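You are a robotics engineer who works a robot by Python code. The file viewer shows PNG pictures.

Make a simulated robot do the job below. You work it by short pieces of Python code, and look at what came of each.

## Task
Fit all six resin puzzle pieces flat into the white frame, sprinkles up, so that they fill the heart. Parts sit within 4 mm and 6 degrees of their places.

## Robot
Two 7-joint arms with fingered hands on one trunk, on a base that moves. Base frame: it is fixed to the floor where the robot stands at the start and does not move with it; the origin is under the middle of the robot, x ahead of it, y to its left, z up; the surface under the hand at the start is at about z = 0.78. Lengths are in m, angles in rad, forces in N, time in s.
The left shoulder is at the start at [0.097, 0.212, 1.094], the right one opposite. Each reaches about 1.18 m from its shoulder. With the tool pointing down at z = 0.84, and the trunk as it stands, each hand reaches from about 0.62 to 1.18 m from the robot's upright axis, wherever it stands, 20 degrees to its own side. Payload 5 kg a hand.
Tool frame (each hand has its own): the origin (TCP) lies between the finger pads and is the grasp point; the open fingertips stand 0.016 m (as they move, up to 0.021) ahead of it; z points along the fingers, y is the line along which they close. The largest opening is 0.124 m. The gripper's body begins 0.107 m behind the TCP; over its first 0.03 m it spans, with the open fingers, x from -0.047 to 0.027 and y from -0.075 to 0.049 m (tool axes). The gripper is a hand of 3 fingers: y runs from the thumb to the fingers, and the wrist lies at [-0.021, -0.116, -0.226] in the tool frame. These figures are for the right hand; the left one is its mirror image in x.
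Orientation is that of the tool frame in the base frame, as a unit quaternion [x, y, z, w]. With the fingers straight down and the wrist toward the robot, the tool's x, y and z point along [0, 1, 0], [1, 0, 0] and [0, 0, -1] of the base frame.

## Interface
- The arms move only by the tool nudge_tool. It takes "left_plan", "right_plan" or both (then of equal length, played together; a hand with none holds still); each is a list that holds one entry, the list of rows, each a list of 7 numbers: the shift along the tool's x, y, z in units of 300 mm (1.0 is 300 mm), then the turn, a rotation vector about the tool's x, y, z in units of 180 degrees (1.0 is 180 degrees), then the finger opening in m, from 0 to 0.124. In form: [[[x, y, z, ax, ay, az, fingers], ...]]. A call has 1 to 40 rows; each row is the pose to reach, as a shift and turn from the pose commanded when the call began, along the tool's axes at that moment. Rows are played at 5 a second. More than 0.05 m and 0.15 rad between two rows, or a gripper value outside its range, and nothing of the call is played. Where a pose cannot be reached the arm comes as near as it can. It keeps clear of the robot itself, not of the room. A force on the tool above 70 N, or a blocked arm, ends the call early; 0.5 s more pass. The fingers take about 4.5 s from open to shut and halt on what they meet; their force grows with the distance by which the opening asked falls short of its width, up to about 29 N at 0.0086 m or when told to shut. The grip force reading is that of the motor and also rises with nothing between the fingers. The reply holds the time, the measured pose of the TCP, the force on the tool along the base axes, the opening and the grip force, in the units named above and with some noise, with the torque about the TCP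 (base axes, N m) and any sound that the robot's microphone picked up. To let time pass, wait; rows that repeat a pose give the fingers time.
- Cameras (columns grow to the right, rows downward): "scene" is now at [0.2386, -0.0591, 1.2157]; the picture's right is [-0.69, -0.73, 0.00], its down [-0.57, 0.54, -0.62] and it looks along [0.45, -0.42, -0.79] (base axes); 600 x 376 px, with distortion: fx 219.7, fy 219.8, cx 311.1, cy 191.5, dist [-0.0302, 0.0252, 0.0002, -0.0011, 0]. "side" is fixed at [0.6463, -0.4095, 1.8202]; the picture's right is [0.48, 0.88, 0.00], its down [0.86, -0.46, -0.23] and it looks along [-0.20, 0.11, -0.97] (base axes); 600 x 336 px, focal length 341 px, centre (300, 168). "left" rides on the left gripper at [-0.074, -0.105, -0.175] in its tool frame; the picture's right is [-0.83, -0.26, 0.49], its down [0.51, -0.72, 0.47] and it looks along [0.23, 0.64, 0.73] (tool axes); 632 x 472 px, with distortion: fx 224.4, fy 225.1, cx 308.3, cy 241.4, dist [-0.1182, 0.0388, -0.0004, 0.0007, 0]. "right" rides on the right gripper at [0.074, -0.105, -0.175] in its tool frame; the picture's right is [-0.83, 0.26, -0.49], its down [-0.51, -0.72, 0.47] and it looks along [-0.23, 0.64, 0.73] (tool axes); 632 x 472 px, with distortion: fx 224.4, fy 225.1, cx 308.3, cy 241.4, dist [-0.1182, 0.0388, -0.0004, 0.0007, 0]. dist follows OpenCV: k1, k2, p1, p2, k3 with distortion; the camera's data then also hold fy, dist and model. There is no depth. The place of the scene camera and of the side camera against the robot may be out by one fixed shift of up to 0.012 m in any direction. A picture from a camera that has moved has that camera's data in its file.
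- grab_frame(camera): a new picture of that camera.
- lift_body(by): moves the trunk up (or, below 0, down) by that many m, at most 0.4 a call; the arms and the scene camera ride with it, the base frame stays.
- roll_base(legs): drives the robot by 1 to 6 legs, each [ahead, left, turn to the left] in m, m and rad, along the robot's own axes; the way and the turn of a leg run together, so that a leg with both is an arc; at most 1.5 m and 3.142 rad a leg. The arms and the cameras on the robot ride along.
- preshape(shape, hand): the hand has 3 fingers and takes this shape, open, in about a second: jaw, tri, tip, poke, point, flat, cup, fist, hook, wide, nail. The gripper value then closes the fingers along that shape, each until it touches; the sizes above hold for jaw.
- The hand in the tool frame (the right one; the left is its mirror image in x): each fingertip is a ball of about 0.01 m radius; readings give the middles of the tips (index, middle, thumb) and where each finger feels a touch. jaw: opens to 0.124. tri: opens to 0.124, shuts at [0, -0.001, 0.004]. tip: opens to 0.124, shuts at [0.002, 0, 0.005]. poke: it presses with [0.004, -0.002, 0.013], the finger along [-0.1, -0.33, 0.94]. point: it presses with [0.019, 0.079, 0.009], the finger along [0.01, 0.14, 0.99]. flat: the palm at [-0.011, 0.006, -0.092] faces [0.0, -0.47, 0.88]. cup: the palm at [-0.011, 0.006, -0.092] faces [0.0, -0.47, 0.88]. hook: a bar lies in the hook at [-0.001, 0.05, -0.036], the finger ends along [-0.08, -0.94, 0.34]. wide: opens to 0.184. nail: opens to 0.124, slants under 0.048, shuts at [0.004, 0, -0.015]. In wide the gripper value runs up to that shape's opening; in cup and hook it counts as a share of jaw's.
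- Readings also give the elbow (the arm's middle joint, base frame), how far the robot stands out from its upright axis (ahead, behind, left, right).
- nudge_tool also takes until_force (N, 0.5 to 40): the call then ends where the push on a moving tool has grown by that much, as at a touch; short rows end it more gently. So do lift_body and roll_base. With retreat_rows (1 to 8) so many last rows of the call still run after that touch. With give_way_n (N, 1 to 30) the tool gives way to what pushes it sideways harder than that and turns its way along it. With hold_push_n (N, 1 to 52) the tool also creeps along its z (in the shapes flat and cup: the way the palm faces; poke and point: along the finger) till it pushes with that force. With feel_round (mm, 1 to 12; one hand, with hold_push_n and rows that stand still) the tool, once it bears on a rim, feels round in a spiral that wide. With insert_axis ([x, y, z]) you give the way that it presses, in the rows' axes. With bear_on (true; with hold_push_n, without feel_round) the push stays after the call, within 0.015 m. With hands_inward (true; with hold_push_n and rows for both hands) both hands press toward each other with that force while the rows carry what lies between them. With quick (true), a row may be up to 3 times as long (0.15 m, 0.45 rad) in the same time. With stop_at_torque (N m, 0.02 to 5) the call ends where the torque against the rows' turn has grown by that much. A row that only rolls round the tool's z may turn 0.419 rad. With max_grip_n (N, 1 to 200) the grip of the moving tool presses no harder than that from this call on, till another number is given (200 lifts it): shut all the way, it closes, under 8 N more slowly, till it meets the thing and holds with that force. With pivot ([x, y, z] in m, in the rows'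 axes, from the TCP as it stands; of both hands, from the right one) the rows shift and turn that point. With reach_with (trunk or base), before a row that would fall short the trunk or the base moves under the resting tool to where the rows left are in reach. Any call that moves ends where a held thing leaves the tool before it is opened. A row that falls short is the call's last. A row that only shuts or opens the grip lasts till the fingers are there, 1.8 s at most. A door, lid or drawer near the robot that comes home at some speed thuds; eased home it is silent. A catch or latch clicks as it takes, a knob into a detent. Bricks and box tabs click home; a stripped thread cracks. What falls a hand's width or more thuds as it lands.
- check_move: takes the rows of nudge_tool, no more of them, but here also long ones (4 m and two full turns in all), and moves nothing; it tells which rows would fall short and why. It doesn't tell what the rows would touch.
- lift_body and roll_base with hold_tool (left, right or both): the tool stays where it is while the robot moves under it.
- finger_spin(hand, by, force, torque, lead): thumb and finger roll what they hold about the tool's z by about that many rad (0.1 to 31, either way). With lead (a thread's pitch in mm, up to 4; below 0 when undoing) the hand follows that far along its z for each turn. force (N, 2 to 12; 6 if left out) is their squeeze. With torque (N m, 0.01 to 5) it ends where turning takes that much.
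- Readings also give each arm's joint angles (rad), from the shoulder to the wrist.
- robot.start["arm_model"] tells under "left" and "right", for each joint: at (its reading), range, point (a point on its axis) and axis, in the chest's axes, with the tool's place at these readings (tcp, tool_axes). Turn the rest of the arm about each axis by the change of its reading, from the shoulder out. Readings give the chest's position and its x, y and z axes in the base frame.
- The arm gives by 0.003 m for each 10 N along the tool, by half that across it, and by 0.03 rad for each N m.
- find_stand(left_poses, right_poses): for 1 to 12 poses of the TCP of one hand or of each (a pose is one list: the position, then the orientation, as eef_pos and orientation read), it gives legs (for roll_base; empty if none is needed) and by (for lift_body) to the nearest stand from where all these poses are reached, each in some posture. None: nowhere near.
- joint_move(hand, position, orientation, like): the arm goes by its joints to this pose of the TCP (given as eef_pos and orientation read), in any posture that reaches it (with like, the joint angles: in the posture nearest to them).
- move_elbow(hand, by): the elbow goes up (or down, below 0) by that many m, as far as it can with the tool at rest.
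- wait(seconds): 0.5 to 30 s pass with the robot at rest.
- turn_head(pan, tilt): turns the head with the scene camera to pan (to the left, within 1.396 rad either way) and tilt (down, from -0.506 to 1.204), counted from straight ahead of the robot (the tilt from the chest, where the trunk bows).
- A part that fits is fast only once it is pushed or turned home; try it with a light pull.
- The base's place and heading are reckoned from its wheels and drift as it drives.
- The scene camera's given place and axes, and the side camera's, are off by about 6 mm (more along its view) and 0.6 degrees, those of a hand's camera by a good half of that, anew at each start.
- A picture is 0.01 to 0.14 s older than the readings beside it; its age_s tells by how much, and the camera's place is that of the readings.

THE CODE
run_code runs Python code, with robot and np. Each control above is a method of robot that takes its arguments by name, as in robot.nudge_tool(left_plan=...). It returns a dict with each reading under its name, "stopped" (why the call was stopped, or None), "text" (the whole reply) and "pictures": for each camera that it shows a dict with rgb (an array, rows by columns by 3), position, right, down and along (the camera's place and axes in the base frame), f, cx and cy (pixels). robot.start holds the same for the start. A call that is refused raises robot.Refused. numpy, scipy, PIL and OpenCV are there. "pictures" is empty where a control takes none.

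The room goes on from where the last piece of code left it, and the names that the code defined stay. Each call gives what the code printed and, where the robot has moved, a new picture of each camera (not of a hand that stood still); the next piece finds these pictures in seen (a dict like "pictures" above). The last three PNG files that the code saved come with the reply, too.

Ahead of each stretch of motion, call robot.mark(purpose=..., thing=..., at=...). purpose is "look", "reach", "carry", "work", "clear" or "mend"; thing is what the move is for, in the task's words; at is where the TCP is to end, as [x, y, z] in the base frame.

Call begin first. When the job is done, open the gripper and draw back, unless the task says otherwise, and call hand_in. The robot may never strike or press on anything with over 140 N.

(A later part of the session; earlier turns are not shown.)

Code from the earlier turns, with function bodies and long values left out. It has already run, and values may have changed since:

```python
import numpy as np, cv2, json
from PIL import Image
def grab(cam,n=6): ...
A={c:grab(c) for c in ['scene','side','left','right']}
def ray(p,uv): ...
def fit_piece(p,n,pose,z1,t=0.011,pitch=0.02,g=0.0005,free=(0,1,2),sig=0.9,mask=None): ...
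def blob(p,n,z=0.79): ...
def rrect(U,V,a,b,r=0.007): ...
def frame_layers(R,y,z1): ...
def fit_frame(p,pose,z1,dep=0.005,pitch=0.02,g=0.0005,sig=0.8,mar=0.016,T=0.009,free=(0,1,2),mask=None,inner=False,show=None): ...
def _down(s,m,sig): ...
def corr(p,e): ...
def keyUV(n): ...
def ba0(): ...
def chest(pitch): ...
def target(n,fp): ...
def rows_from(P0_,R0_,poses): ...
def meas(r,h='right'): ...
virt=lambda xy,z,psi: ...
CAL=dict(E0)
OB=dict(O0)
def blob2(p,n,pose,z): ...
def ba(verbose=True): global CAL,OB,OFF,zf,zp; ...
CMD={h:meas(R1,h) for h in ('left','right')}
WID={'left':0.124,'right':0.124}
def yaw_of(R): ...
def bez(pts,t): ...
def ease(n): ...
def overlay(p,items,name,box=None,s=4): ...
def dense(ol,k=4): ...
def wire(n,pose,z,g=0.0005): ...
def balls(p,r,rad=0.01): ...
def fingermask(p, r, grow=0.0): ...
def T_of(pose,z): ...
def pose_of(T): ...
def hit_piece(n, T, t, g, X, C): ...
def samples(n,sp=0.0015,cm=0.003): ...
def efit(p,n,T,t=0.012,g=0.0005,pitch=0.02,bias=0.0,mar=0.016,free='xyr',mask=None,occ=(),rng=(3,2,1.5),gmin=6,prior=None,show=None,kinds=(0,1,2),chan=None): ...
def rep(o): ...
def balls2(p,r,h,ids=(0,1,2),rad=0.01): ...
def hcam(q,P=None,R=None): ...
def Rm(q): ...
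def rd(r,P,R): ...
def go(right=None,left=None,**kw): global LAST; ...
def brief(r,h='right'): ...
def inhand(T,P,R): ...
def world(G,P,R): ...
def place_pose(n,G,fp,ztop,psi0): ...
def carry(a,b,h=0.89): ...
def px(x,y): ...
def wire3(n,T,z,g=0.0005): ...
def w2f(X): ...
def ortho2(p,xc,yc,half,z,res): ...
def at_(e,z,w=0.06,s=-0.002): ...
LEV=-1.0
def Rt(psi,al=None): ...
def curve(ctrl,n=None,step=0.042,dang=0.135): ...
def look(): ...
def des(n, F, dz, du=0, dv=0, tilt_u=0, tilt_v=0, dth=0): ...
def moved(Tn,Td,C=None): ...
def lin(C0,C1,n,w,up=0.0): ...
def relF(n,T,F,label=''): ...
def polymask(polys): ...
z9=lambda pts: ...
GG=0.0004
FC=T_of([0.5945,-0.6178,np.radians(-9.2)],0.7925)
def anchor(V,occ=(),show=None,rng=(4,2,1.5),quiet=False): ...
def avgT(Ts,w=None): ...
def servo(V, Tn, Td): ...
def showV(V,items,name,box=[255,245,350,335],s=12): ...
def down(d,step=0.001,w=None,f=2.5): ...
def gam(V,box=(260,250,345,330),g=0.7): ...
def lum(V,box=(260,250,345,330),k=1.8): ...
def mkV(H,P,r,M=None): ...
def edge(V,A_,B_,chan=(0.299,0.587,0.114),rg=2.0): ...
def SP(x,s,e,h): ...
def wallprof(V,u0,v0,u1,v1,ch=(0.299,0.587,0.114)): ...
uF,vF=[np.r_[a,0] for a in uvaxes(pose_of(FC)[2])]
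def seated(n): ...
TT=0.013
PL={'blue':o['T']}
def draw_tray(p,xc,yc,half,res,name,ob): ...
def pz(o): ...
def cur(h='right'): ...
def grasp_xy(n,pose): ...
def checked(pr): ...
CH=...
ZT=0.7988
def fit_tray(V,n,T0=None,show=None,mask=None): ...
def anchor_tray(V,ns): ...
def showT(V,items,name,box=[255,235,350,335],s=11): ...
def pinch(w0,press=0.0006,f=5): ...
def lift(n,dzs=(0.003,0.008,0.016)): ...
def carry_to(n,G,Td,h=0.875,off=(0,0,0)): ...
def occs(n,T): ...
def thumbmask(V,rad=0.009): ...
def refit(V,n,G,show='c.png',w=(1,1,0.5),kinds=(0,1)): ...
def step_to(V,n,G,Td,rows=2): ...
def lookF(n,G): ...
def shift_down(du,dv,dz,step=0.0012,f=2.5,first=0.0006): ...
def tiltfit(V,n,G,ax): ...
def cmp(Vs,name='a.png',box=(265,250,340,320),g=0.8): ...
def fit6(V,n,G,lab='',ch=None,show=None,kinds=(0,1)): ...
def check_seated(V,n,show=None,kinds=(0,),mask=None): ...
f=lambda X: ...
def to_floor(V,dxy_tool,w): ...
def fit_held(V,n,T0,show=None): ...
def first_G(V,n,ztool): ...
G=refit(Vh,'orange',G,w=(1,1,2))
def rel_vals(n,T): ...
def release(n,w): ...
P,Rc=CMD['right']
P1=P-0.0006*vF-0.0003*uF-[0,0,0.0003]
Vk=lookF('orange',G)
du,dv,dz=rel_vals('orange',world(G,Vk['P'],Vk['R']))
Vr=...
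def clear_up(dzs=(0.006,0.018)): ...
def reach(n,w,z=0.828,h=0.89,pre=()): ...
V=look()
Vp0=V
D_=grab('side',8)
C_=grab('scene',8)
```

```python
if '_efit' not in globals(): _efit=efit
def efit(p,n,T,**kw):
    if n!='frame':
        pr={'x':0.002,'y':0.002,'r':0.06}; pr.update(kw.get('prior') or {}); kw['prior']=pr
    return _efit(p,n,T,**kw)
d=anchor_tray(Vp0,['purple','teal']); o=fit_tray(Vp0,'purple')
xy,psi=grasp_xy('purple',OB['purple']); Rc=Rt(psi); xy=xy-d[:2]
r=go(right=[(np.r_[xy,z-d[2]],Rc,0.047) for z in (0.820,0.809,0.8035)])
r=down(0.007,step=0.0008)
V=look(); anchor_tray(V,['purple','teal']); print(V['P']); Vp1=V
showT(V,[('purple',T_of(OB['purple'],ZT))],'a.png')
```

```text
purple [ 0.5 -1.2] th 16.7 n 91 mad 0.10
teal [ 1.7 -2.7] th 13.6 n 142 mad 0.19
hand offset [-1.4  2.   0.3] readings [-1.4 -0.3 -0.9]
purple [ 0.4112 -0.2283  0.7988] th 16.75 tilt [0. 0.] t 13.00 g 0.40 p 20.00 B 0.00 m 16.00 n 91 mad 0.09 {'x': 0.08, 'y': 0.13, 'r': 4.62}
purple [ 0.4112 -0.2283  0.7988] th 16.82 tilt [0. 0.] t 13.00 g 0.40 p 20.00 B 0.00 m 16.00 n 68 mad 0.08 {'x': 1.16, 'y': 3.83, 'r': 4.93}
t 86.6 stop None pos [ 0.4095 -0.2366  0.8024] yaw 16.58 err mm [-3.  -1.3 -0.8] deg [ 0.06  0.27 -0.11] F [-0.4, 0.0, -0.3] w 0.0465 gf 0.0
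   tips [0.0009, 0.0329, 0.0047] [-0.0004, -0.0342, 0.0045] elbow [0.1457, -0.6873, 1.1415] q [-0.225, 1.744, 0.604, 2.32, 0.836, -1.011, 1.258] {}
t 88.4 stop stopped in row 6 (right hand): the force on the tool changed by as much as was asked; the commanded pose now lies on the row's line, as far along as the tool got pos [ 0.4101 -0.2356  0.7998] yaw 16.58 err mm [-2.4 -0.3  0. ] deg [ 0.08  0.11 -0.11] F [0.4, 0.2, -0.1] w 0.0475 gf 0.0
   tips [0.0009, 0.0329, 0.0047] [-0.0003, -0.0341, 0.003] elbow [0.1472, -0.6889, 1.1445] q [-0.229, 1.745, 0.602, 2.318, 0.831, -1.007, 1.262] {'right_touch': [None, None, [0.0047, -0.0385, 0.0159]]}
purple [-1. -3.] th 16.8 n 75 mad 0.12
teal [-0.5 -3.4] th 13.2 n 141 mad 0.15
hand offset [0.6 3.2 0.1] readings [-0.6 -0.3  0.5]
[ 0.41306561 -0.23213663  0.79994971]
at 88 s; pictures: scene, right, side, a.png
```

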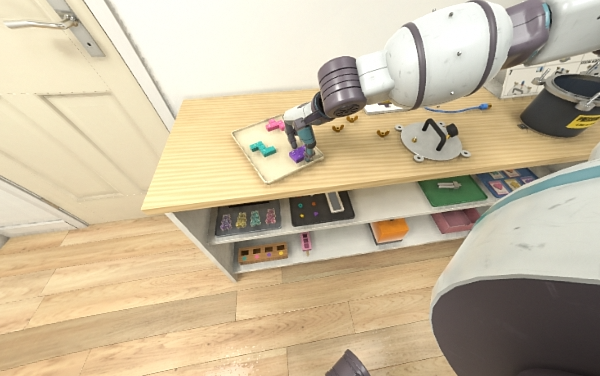

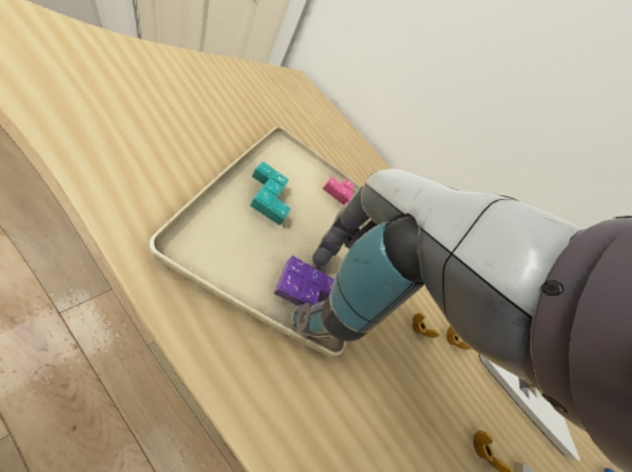

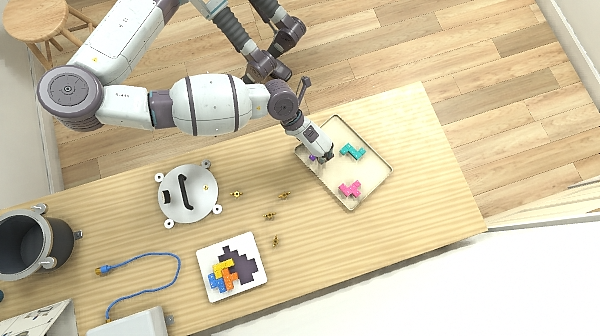

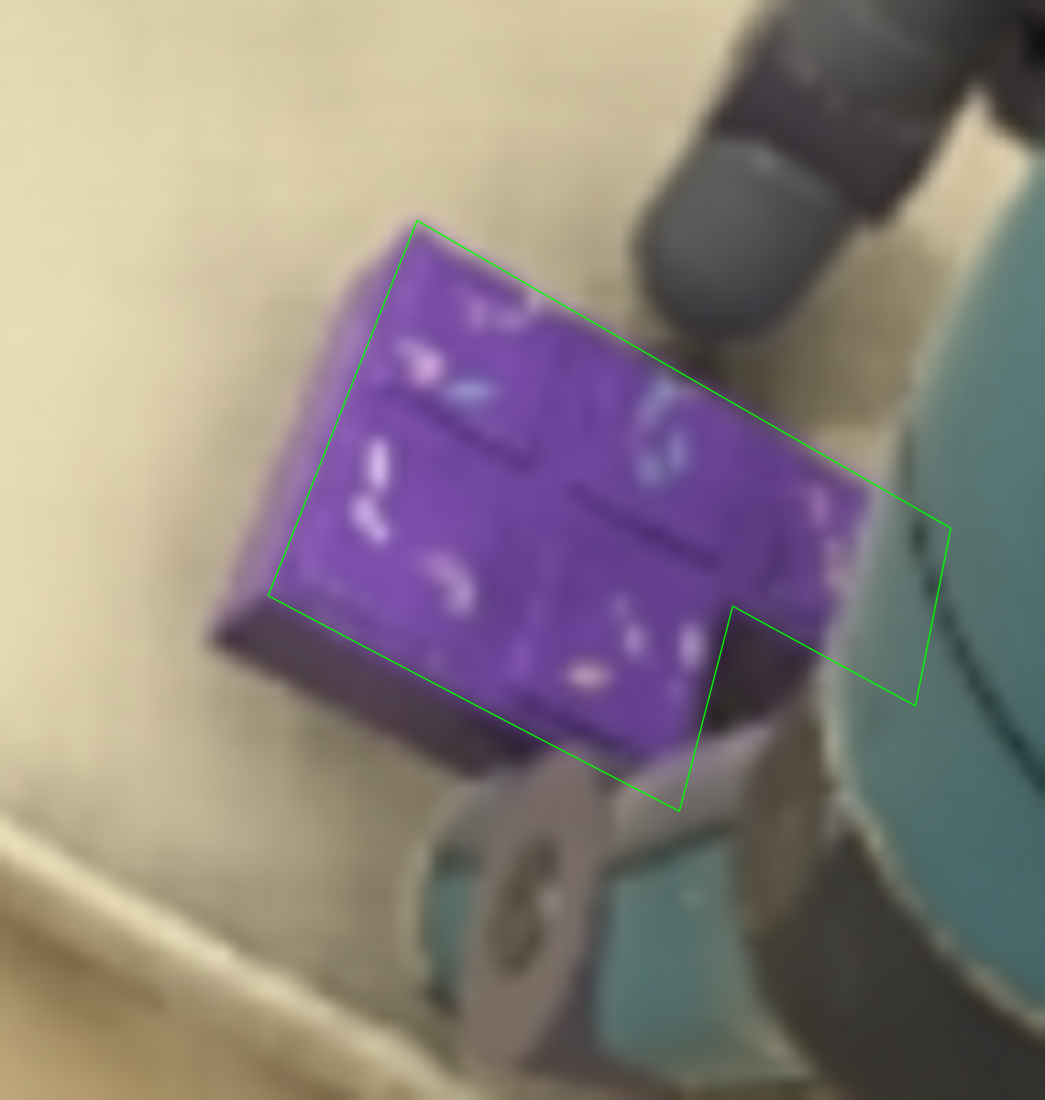

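```python
ok=pinch(0.047)
Va=look()
if ok: lift('purple')
Vb=look()
Ga=first_G(Va,'purple',0.0012); G=fit_held(Vb,'purple',world(Ga,Vb['P'],Vb['R']),show='b.png'); cmp([Va,Vb],g=1)
def tri(obs):
    A_=np.zeros((3,3)); b_=np.zeros(3)
    for p,uv in obs:
        d=ray(p,uv); d/=np.linalg.norm(d); M_=np.eye(3)-np.outer(d,d); A_+=M_; b_+=M_@p['position']
    return np.linalg.solve(A_,b_)
ps0,pr0=corr(A['scene'],CAL['scene']),corr(A['right'],CAL['right'])
print(tri([(ps0,(425,138)),(pr0,(292,385))]),tri([(ps0,(455,155)),(pr0,(261,453))]),tri([(ps0,(452,142)),(pr0,(306,433))]))
```

```text
t 90.0 stop None pos [ 0.4096 -0.2355  0.7997] yaw 16.58 err mm [-2.9 -0.2  0.5] deg [ 0.06  0.27 -0.11] F [-0.4, 0.3, 1.9] w 0.0366 gf 5.0
   tips [0.0014, 0.0267, 0.0052] [0.0, -0.0291, 0.004] elbow [0.1495, -0.6863, 1.1444] q [-0.229, 1.747, 0.602, 2.318, 0.834, -1.005, 1.26] {'left_mean force': [-0.11, -0.4, -0.23], 'right_mean force': [-1.16, -0.37, 2.41], 'right_touch': [[0.0011, 0.0195, 0.0051], None, [0.0018, -0.0252, 0.0085]]}
t 91.0 stop None pos [ 0.4107 -0.2356  0.8152] yaw 16.58 err mm [-1.8 -0.3  0. ] deg [ 0.08  0.11 -0.11] F [-0.4, 0.8, 0.4] w 0.0365 gf 5.4
   tips [0.0014, 0.0267, 0.0052] [0.0001, -0.0293, 0.0034] elbow [0.1429, -0.691, 1.1411] q [-0.195, 1.737, 0.611, 2.323, 0.869, -1.028, 1.232] {'right_touch': [[0.001, 0.0196, 0.005], None, [-0.0001, -0.02, 0.004]]}
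purple in hand [3.91 2.16 1.25] yaw rel 1.67 n 94 mad 0.12
purple in hand [4.1  2.31 1.25] yaw rel 1.27 n 84 mad 0.17
purple in hand [3.78 2.   1.25] yaw rel 2.46 n 92 mad 0.10
purple in hand [4.08 1.91 1.24] yaw rel 2.27 n 78 mad 0.09
[ 0.38833574 -0.63863828  0.82951705] [ 0.29753336 -0.61857253  0.83898535] [ 0.33121057 -0.68617942  0.82433417]
at 91 s; pictures: scene, right, side, b.png, a.png
```

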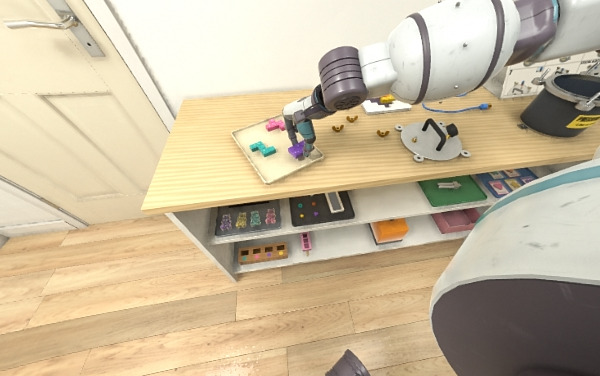

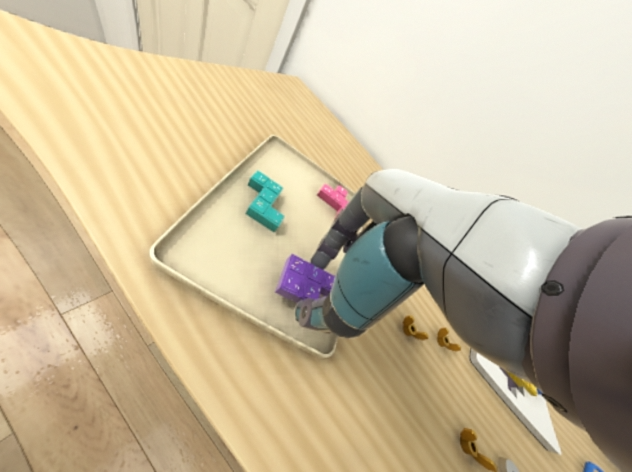

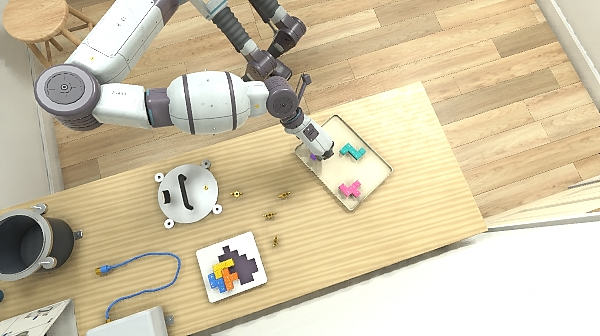

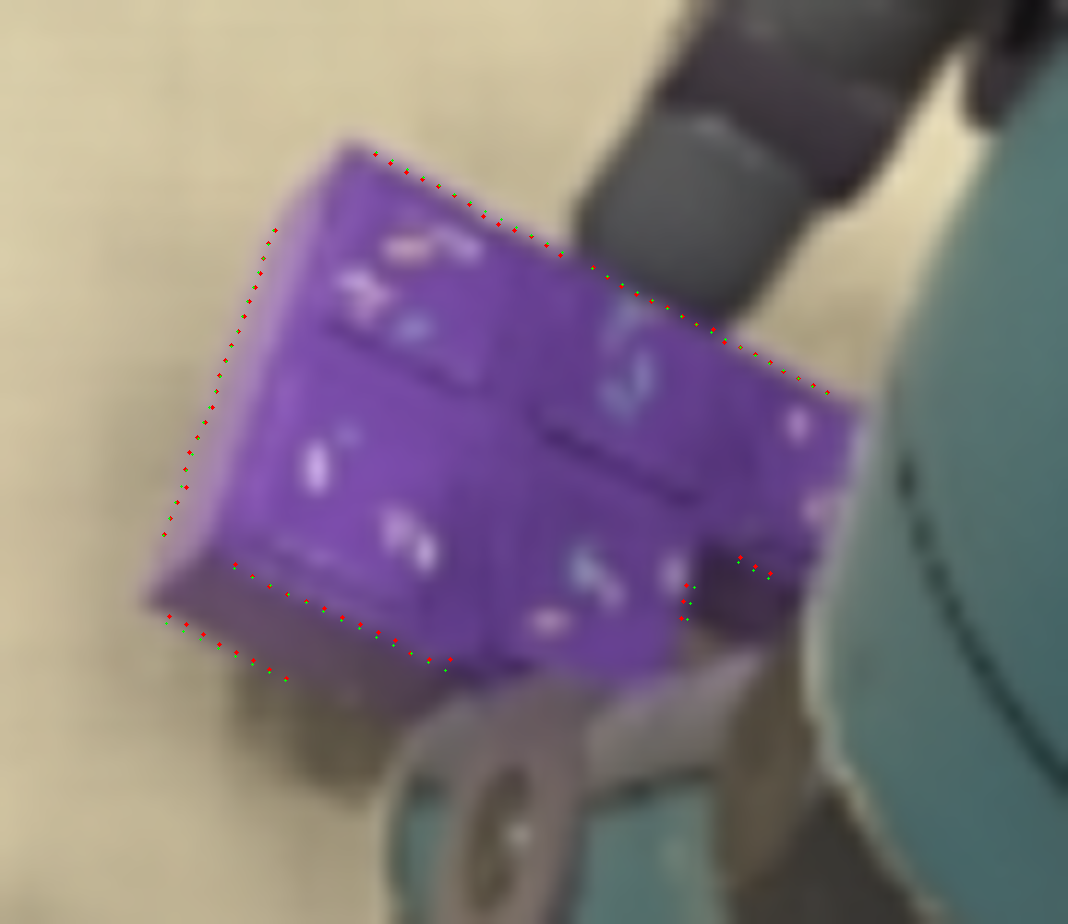

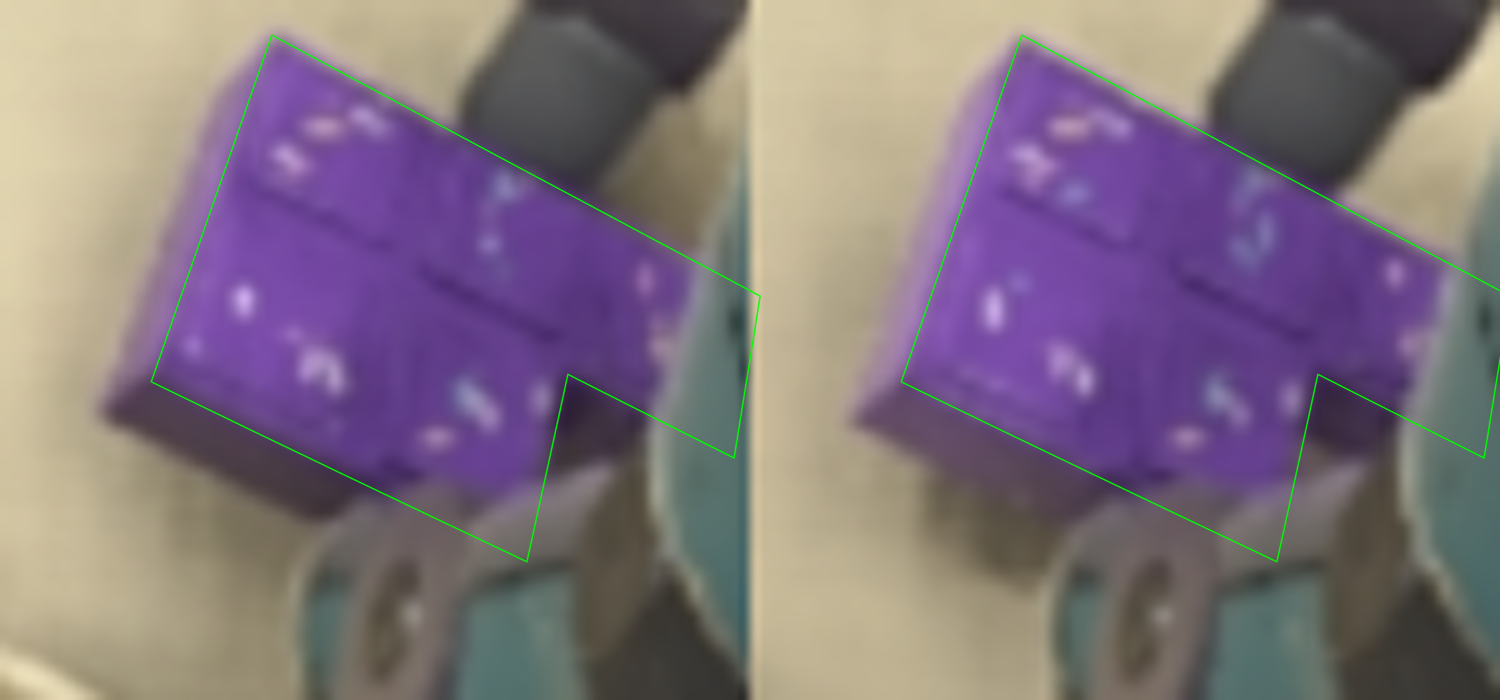

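```python
def fit_sag(V,n,G0,prior_r=0.004,prior_xy=0.001,show=None,kinds=(0,1),chs=None,quiet=False):
    P=np.zeros(3); R=Rt(0); p=hcam(V['H'],P,R); M=thumbmask(V); out=[]
    for ch in (chs or (CH[n],None)):
        o=efit(p,n,world(G0,P,R),t=TT,g=GG,free='xyra',mask=M,chan=ch,rng=(2,1.5,1.2),gmin=4,prior={'r':prior_r,'a':0.05,'x':prior_xy,'y':prior_xy},show=show,kinds=kinds)
        if not quiet: print('sag fit: d mm',(o['d'][:2]*1e3).round(2),'pivot %.2f yaw %.2f'%(np.degrees(o['d'][3]),np.degrees(o['d'][5])),'n',o['n'],'mad %.2f'%o['mad'])
        out.append(inhand(o['T'],P,R))
    return avgT(out)
fit_sag(Va,'purple',Ga); G=fit_sag(Vb,'purple',Ga)
r=carry_to('purple',G,des('purple',FC,0.016,du=0.0015,tilt_u=-5),off=(0,0.002,0))
Vh=look(); anchor(Vh,occs('purple',world(G,Vh['P'],Vh['R'])),show='b.png',rng=(8,5,2)); refit(Vh,'purple',G); fit_sag(Vh,'purple',Ga); cmp([Vb,Vh])
```

```text
sag fit: d mm [-0.08  0.07] pivot -2.41 yaw -1.10 n 84 mad 0.10
sag fit: d mm [0.1  0.08] pivot 0.05 yaw -0.08 n 84 mad 0.19
sag fit: d mm [-0.21 -0.01] pivot -2.34 yaw -0.26 n 85 mad 0.10
sag fit: d mm [-0.33  0.31] pivot -1.76 yaw -0.22 n 75 mad 0.11
to [   0.6118   -0.5746    0.8227 -100.4691    0.        4.0656]
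t 95.1 stop None pos [ 0.6108 -0.5746  0.8236] yaw -100.56 err mm [-1.   0.   0.9] deg [ 0.17 -0.22 -0.1 ] F [0.1, 0.5, -0.2] w 0.0365 gf 5.2
   tips [0.0014, 0.0267, 0.0052] [0.0001, -0.0293, 0.0034] elbow [0.2119, -0.6262, 1.1777] q [-0.382, 1.946, 0.677, 1.375, 1.393, -1.623, 2.264] {'right_touch': [[0.0, 0.0191, 0.0052], None, [0.0001, -0.0197, 0.004]]}
frame [ 0.5895 -0.6208  0.7929] th -9.18 tilt [-0.1  0.2] t 6.00 g 0.00 p 20.00 B 0.00 m 16.00 n 90 mad 0.03 {'x': 0.35, 'y': 0.6, 'r': 6.23, 'z': 1.18, 'a': 6.9, 'b': 8.49}
pred purple du -0.28 dv 4.27 dz(rim) 15.56 dth -0.20 tilt_u -5.3 tilt_v -2.1
fit n 67 mad 0.08 purple du 0.25 dv 4.51 dz(rim) 15.56 dth -0.17 tilt_u -5.3 tilt_v -2.1
fit n 56 mad 0.09 purple du 0.07 dv 5.03 dz(rim) 15.56 dth -0.49 tilt_u -5.3 tilt_v -2.1
avg purple du 0.07 dv 4.67 dz(rim) 15.56 dth -0.30 tilt_u -5.3 tilt_v -2.1
sag fit: d mm [0.25 0.24] pivot -0.52 yaw 0.43 n 74 mad 0.08
sag fit: d mm [0.08 0.5 ] pivot -0.93 yaw -0.06 n 68 mad 0.08
at 95 s; pictures: scene, right, side, b.png, c.png, a.png
```

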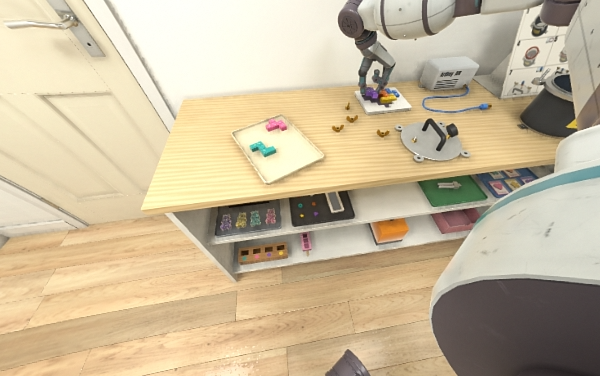

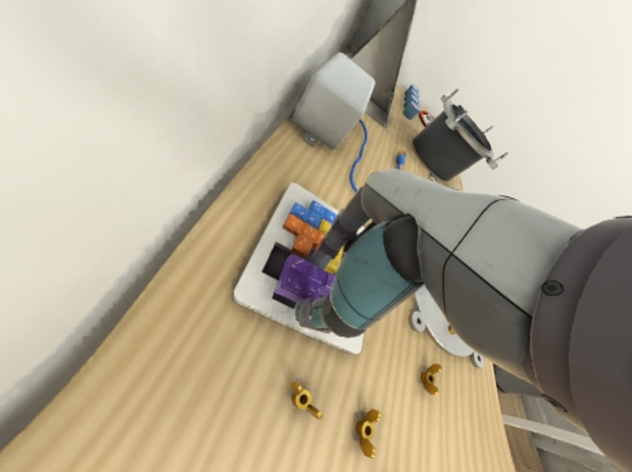

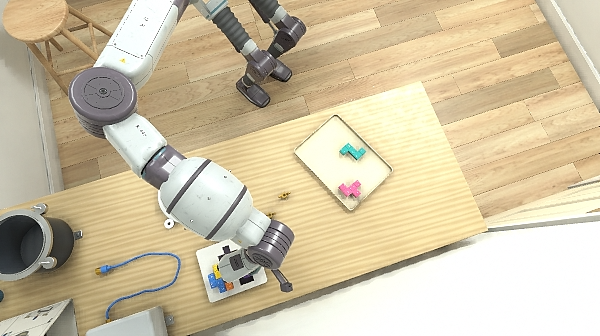

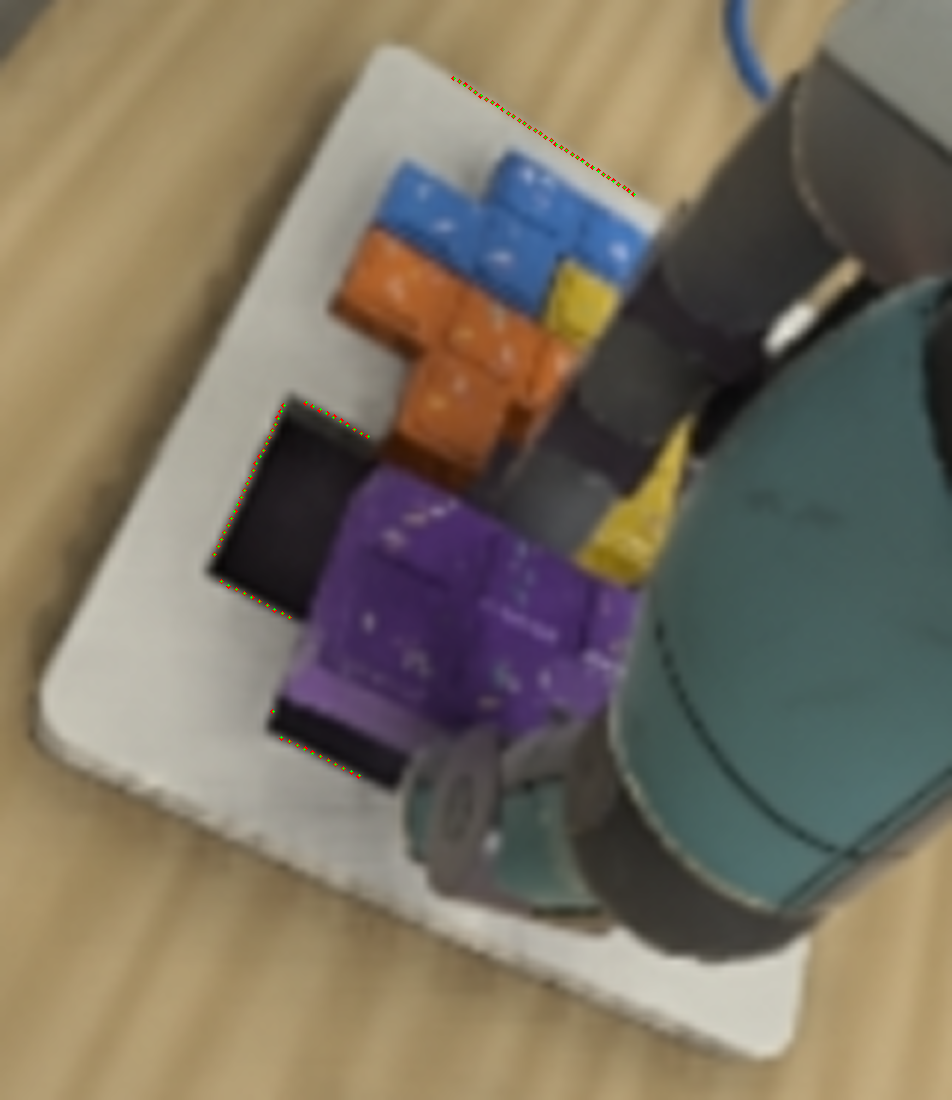

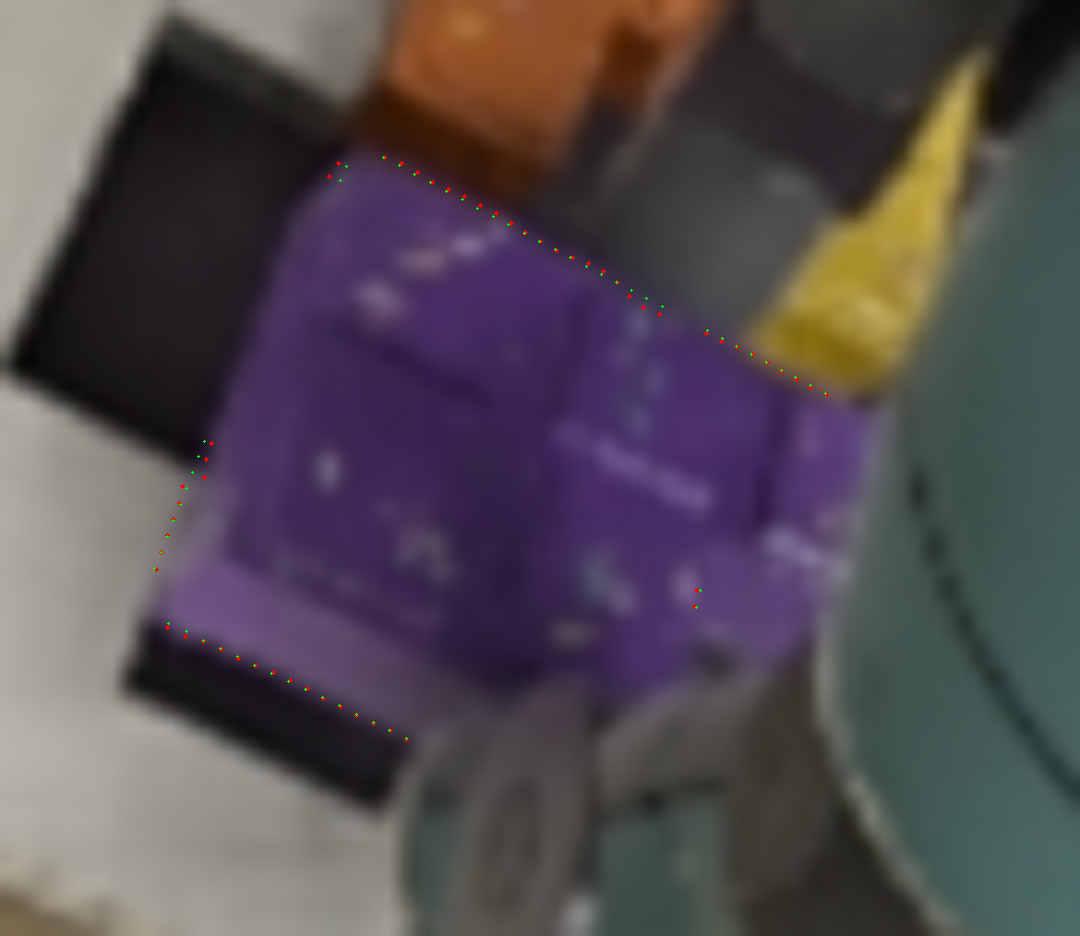

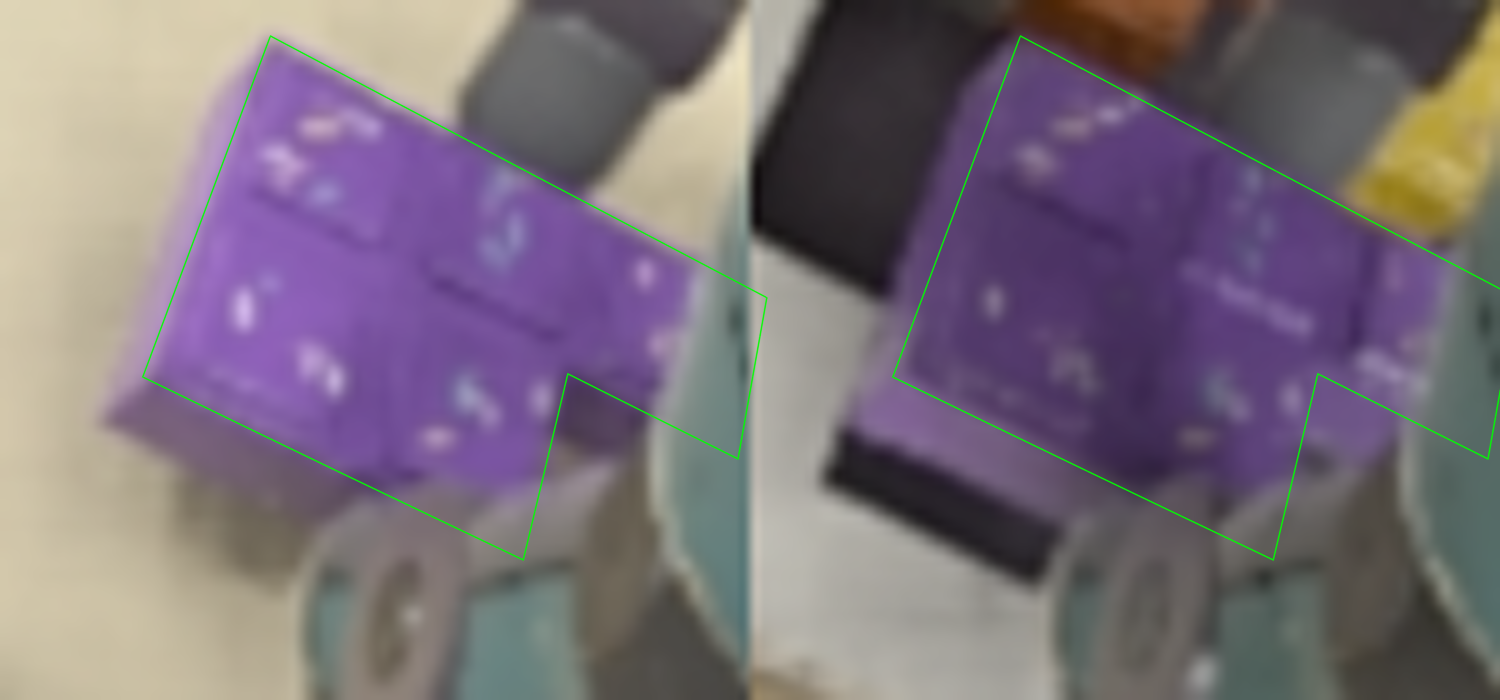

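```python
G=avgT([G,fit_sag(Vh,'purple',Ga,quiet=True)],[1,2])
relF('purple',world(G,Vh['P'],Vh['R']),FC)
C1=servo(Vh,world(G,Vh['P'],Vh['R']),des('purple',FC,0.0035,du=0.001,tilt_u=-5))
r=go(right=[((C1[0]+CMD['right'][0])/2+[0,0,0.005],C1[1],0.0),(C1[0]+[0,0,0.008],C1[1],0.0),(C1[0]+[0,0,0.003],C1[1],0.0),(C1[0],C1[1],0.0)])
Vi=look(); anchor(Vi,occs('purple',world(G,Vi['P'],Vi['R'])),show='b.png',rng=(8,5,2)); refit(Vi,'purple',G,show=None)
it=[(wire3('frame',FC,0,0),(255,0,0))]+[(wire3(n,T,0,GG),(0,255,0)) for n,T in PL.items()]+[(wire3('purple',world(G,Vi['P'],Vi['R']),z,GG),(255,255,0)) for z in (0,-TT)]
def outer(z): 
    q=dense(np.array([[-1,-1],[1,-1],[1,1],[-1,1.]])*[0.086,0.076],10); return FC[0]+np.c_[q,np.full(len(q),z)]@FC[1].T
overlay(Vi['p'],it+[(outer(0),(255,0,0)),(outer(-0.011),(0,0,255))],'a.png',box=[220,165,370,360],s=7);
```

```text
purple du 0.02 dv 4.61 dz(rim) 15.53 dth 0.09 tilt_u -5.2 tilt_v -1.2
t 96.2 stop None pos [ 0.606  -0.5759  0.8103] yaw -100.41 err mm [-0.8 -1.1 -0.3] deg [ 0.18 -0.04  0.17] F [0.1, 0.0, 0.3] w 0.0369 gf 4.5
   tips [0.0014, 0.0267, 0.0052] [0.0001, -0.0293, 0.0034] elbow [0.2093, -0.6302, 1.1766] q [-0.384, 1.93, 0.667, 1.408, 1.37, -1.606, 2.299] {'right_touch': [[0.0018, 0.0184, 0.0051], None, [0.0006, -0.0198, 0.0034]]}
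frame [ 0.5903 -0.6199  0.793 ] th -9.28 tilt [-0.2  0.1] t 6.00 g 0.00 p 20.00 B 0.00 m 16.00 n 95 mad 0.05 {'x': 0.25, 'y': 0.56, 'r': 5.19, 'z': 1.03, 'a': 5.95, 'b': 8.51}
pred purple du 1.92 dv -0.80 dz(rim) 3.29 dth 0.30 tilt_u -5.0 tilt_v -0.4
fit n 79 mad 0.10 purple du 2.23 dv -0.59 dz(rim) 3.29 dth 0.56 tilt_u -5.0 tilt_v -0.4
fit n 76 mad 0.09 purple du 2.14 dv -0.65 dz(rim) 3.29 dth 0.37 tilt_u -5.0 tilt_v -0.4
avg purple du 2.13 dv -0.65 dz(rim) 3.29 dth 0.43 tilt_u -5.0 tilt_v -0.4
at 96 s; pictures: scene, right, side, b.png, a.png
```

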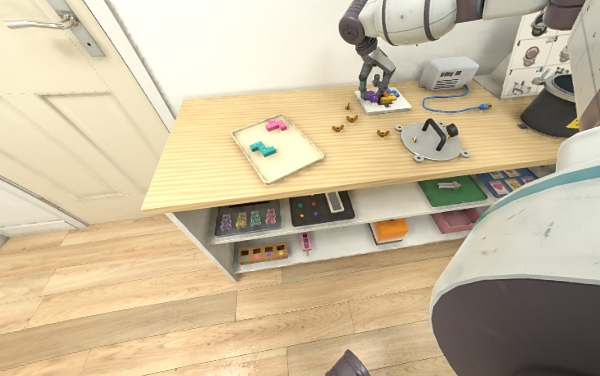

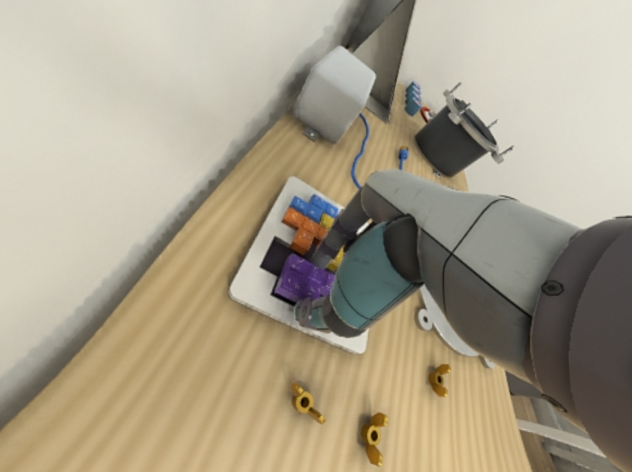

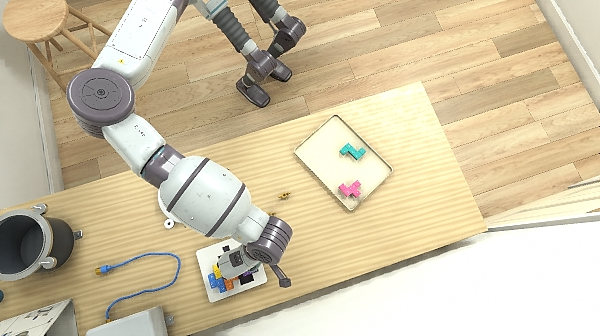

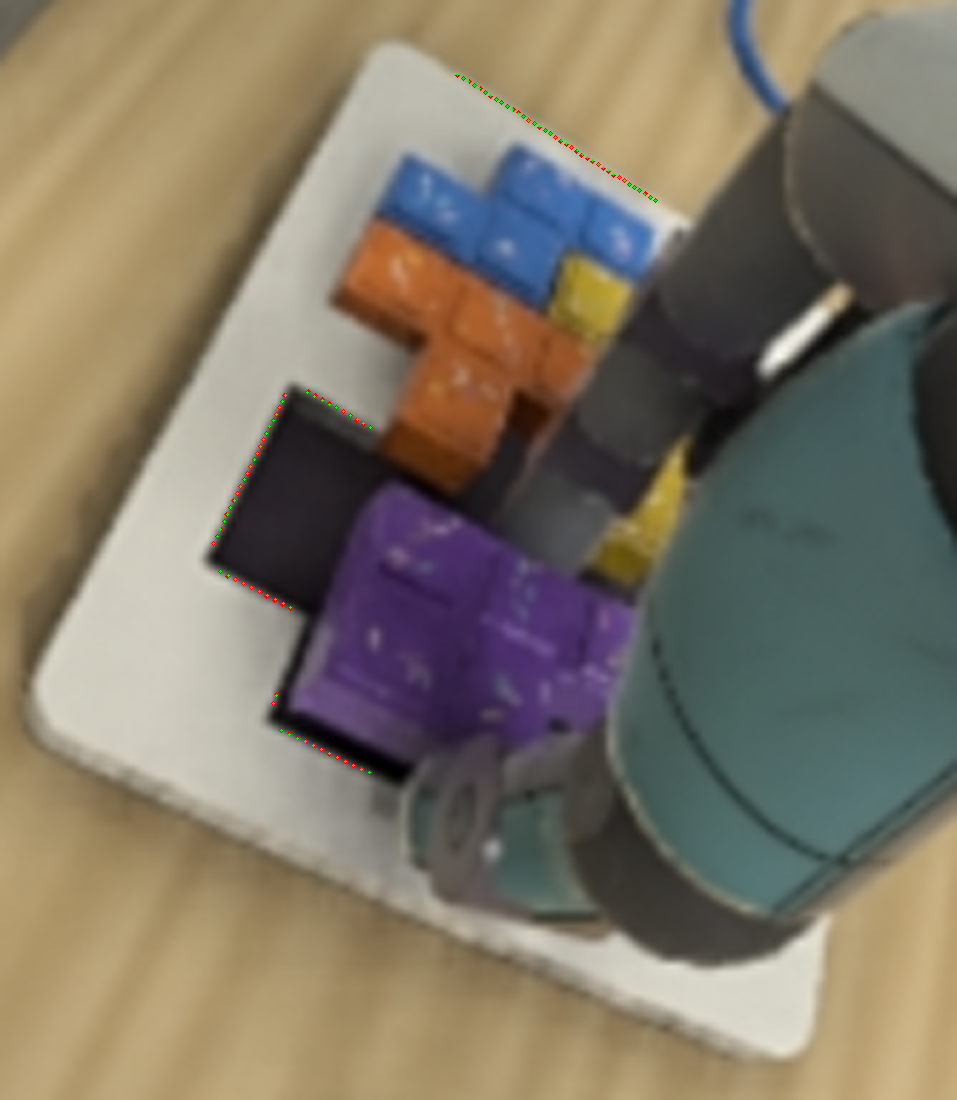

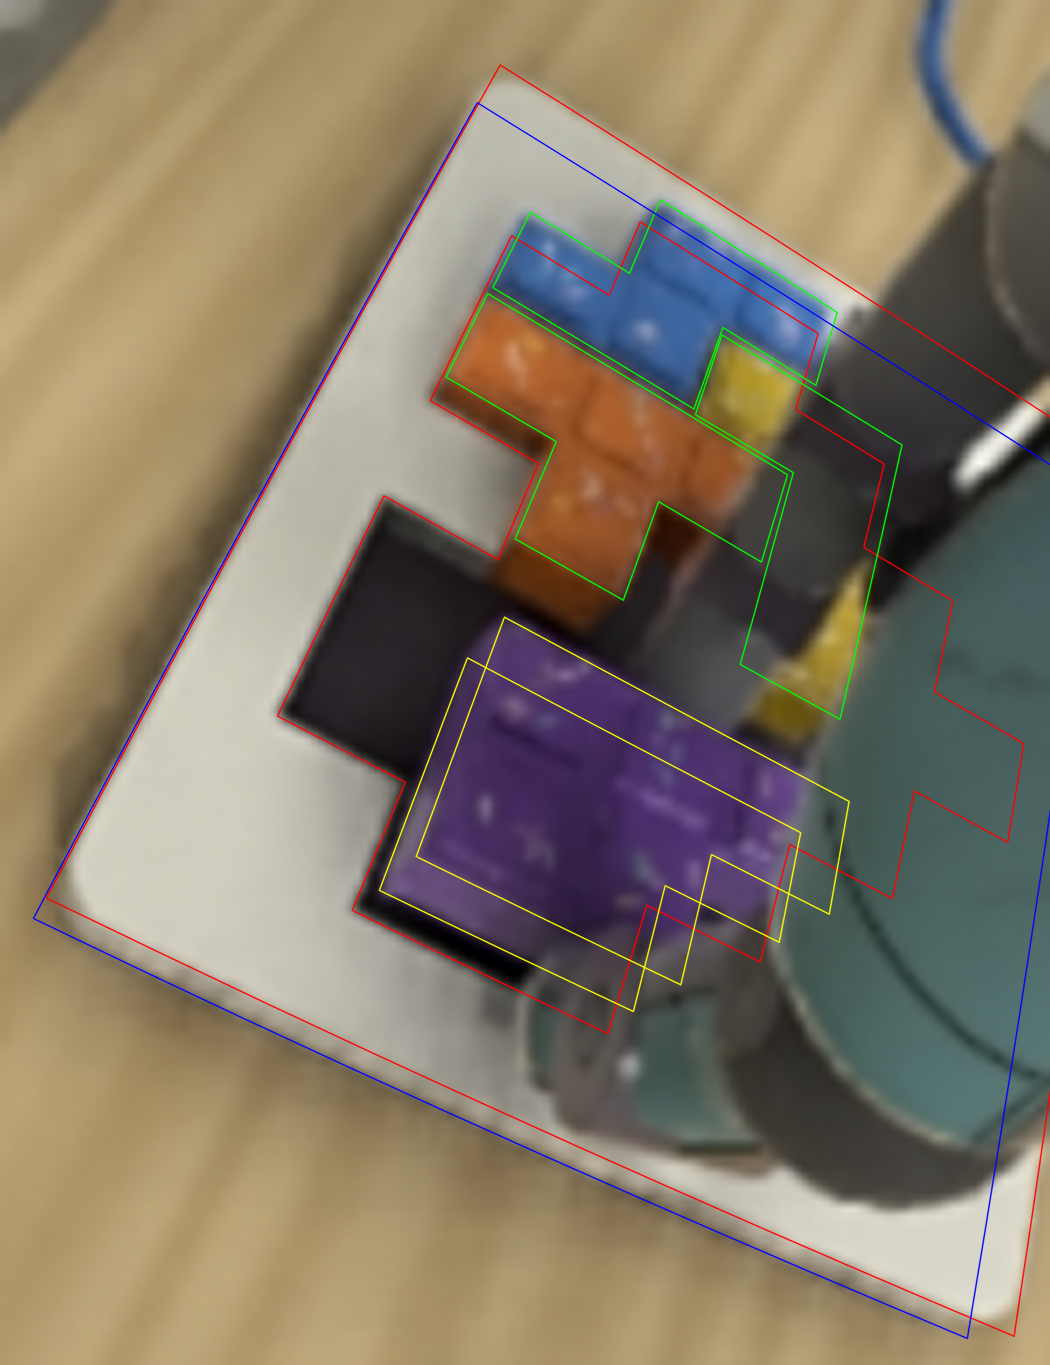

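```python
G=refit(Vi,'purple',G,show=None,w=(1,1,1))
C1=servo(Vi,world(G,Vi['P'],Vi['R']),des('purple',FC,0.0025,du=0.0011,tilt_u=-5,tilt_v=-0.3))
r=go(right=[(C1[0]-[0,0,d],C1[1],0.0) for d in (0,0.001,0.002,0.003,0.004,0.0048)],until_force=2.5)
Vj=lookF('purple',G); refit(Vj,'purple',G,show=None,kinds=(0,)); fit_sag(Vi,'purple',G,kinds=(0,)); fit_sag(Vj,'purple',G,kinds=(0,)); cmp([Vi,Vj])
```

```text
pred purple du 1.92 dv -0.80 dz(rim) 3.29 dth 0.30 tilt_u -5.0 tilt_v -0.4
fit n 79 mad 0.10 purple du 2.23 dv -0.59 dz(rim) 3.29 dth 0.56 tilt_u -5.0 tilt_v -0.4
fit n 76 mad 0.09 purple du 2.14 dv -0.65 dz(rim) 3.29 dth 0.37 tilt_u -5.0 tilt_v -0.4
avg purple du 2.10 dv -0.68 dz(rim) 3.29 dth 0.41 tilt_u -5.0 tilt_v -0.4
t 97.7 stop None pos [ 0.6069 -0.5756  0.8062] yaw -100.98 err mm [-0.7 -1.7  1.2] deg [0.17 0.08 0.02] F [-0.1, 0.2, 0.2] w 0.0369 gf 4.9
   tips [0.0014, 0.0267, 0.0052] [0.0001, -0.0293, 0.0034] elbow [0.2111, -0.6322, 1.1746] q [-0.396, 1.936, 0.667, 1.401, 1.379, -1.599, 2.309] {'right_touch': [[0.001, 0.0185, 0.0042], None, [0.0016, -0.0229, 0.0055]]}
frame [ 0.5906 -0.6198  0.7933] th -9.19 tilt [-0.2 -0.2] t 6.00 g 0.00 p 20.00 B 0.00 m 16.00 n 82 mad 0.07 {'x': 0.39, 'y': 1.07, 'r': 7.75, 'z': 1.61, 'a': 8.45, 'b': 7.87}
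now purple du 1.29 dv -0.16 dz(rim) -2.86 dth -0.22 tilt_u -4.7 tilt_v -0.3
pred purple du 1.29 dv -0.16 dz(rim) -2.86 dth -0.22 tilt_u -4.7 tilt_v -0.3
fit n 53 mad 0.07 purple du 1.32 dv -0.02 dz(rim) -2.86 dth 0.11 tilt_u -4.7 tilt_v -0.3
fit n 46 mad 0.13 purple du 1.44 dv 0.74 dz(rim) -2.86 dth -0.70 tilt_u -4.7 tilt_v -0.2
avg purple du 1.36 dv 0.26 dz(rim) -2.86 dth -0.28 tilt_u -4.7 tilt_v -0.3
sag fit: d mm [0.21 0.24] pivot 0.65 yaw 0.22 n 46 mad 0.08
sag fit: d mm [0.07 1.9 ] pivot 1.11 yaw -0.04 n 39 mad 0.10
sag fit: d mm [0.   0.47] pivot 1.80 yaw 1.37 n 53 mad 0.07
sag fit: d mm [0.1  0.52] pivot 0.95 yaw 0.13 n 46 mad 0.12
at 98 s; pictures: scene, right, side, a.png
```

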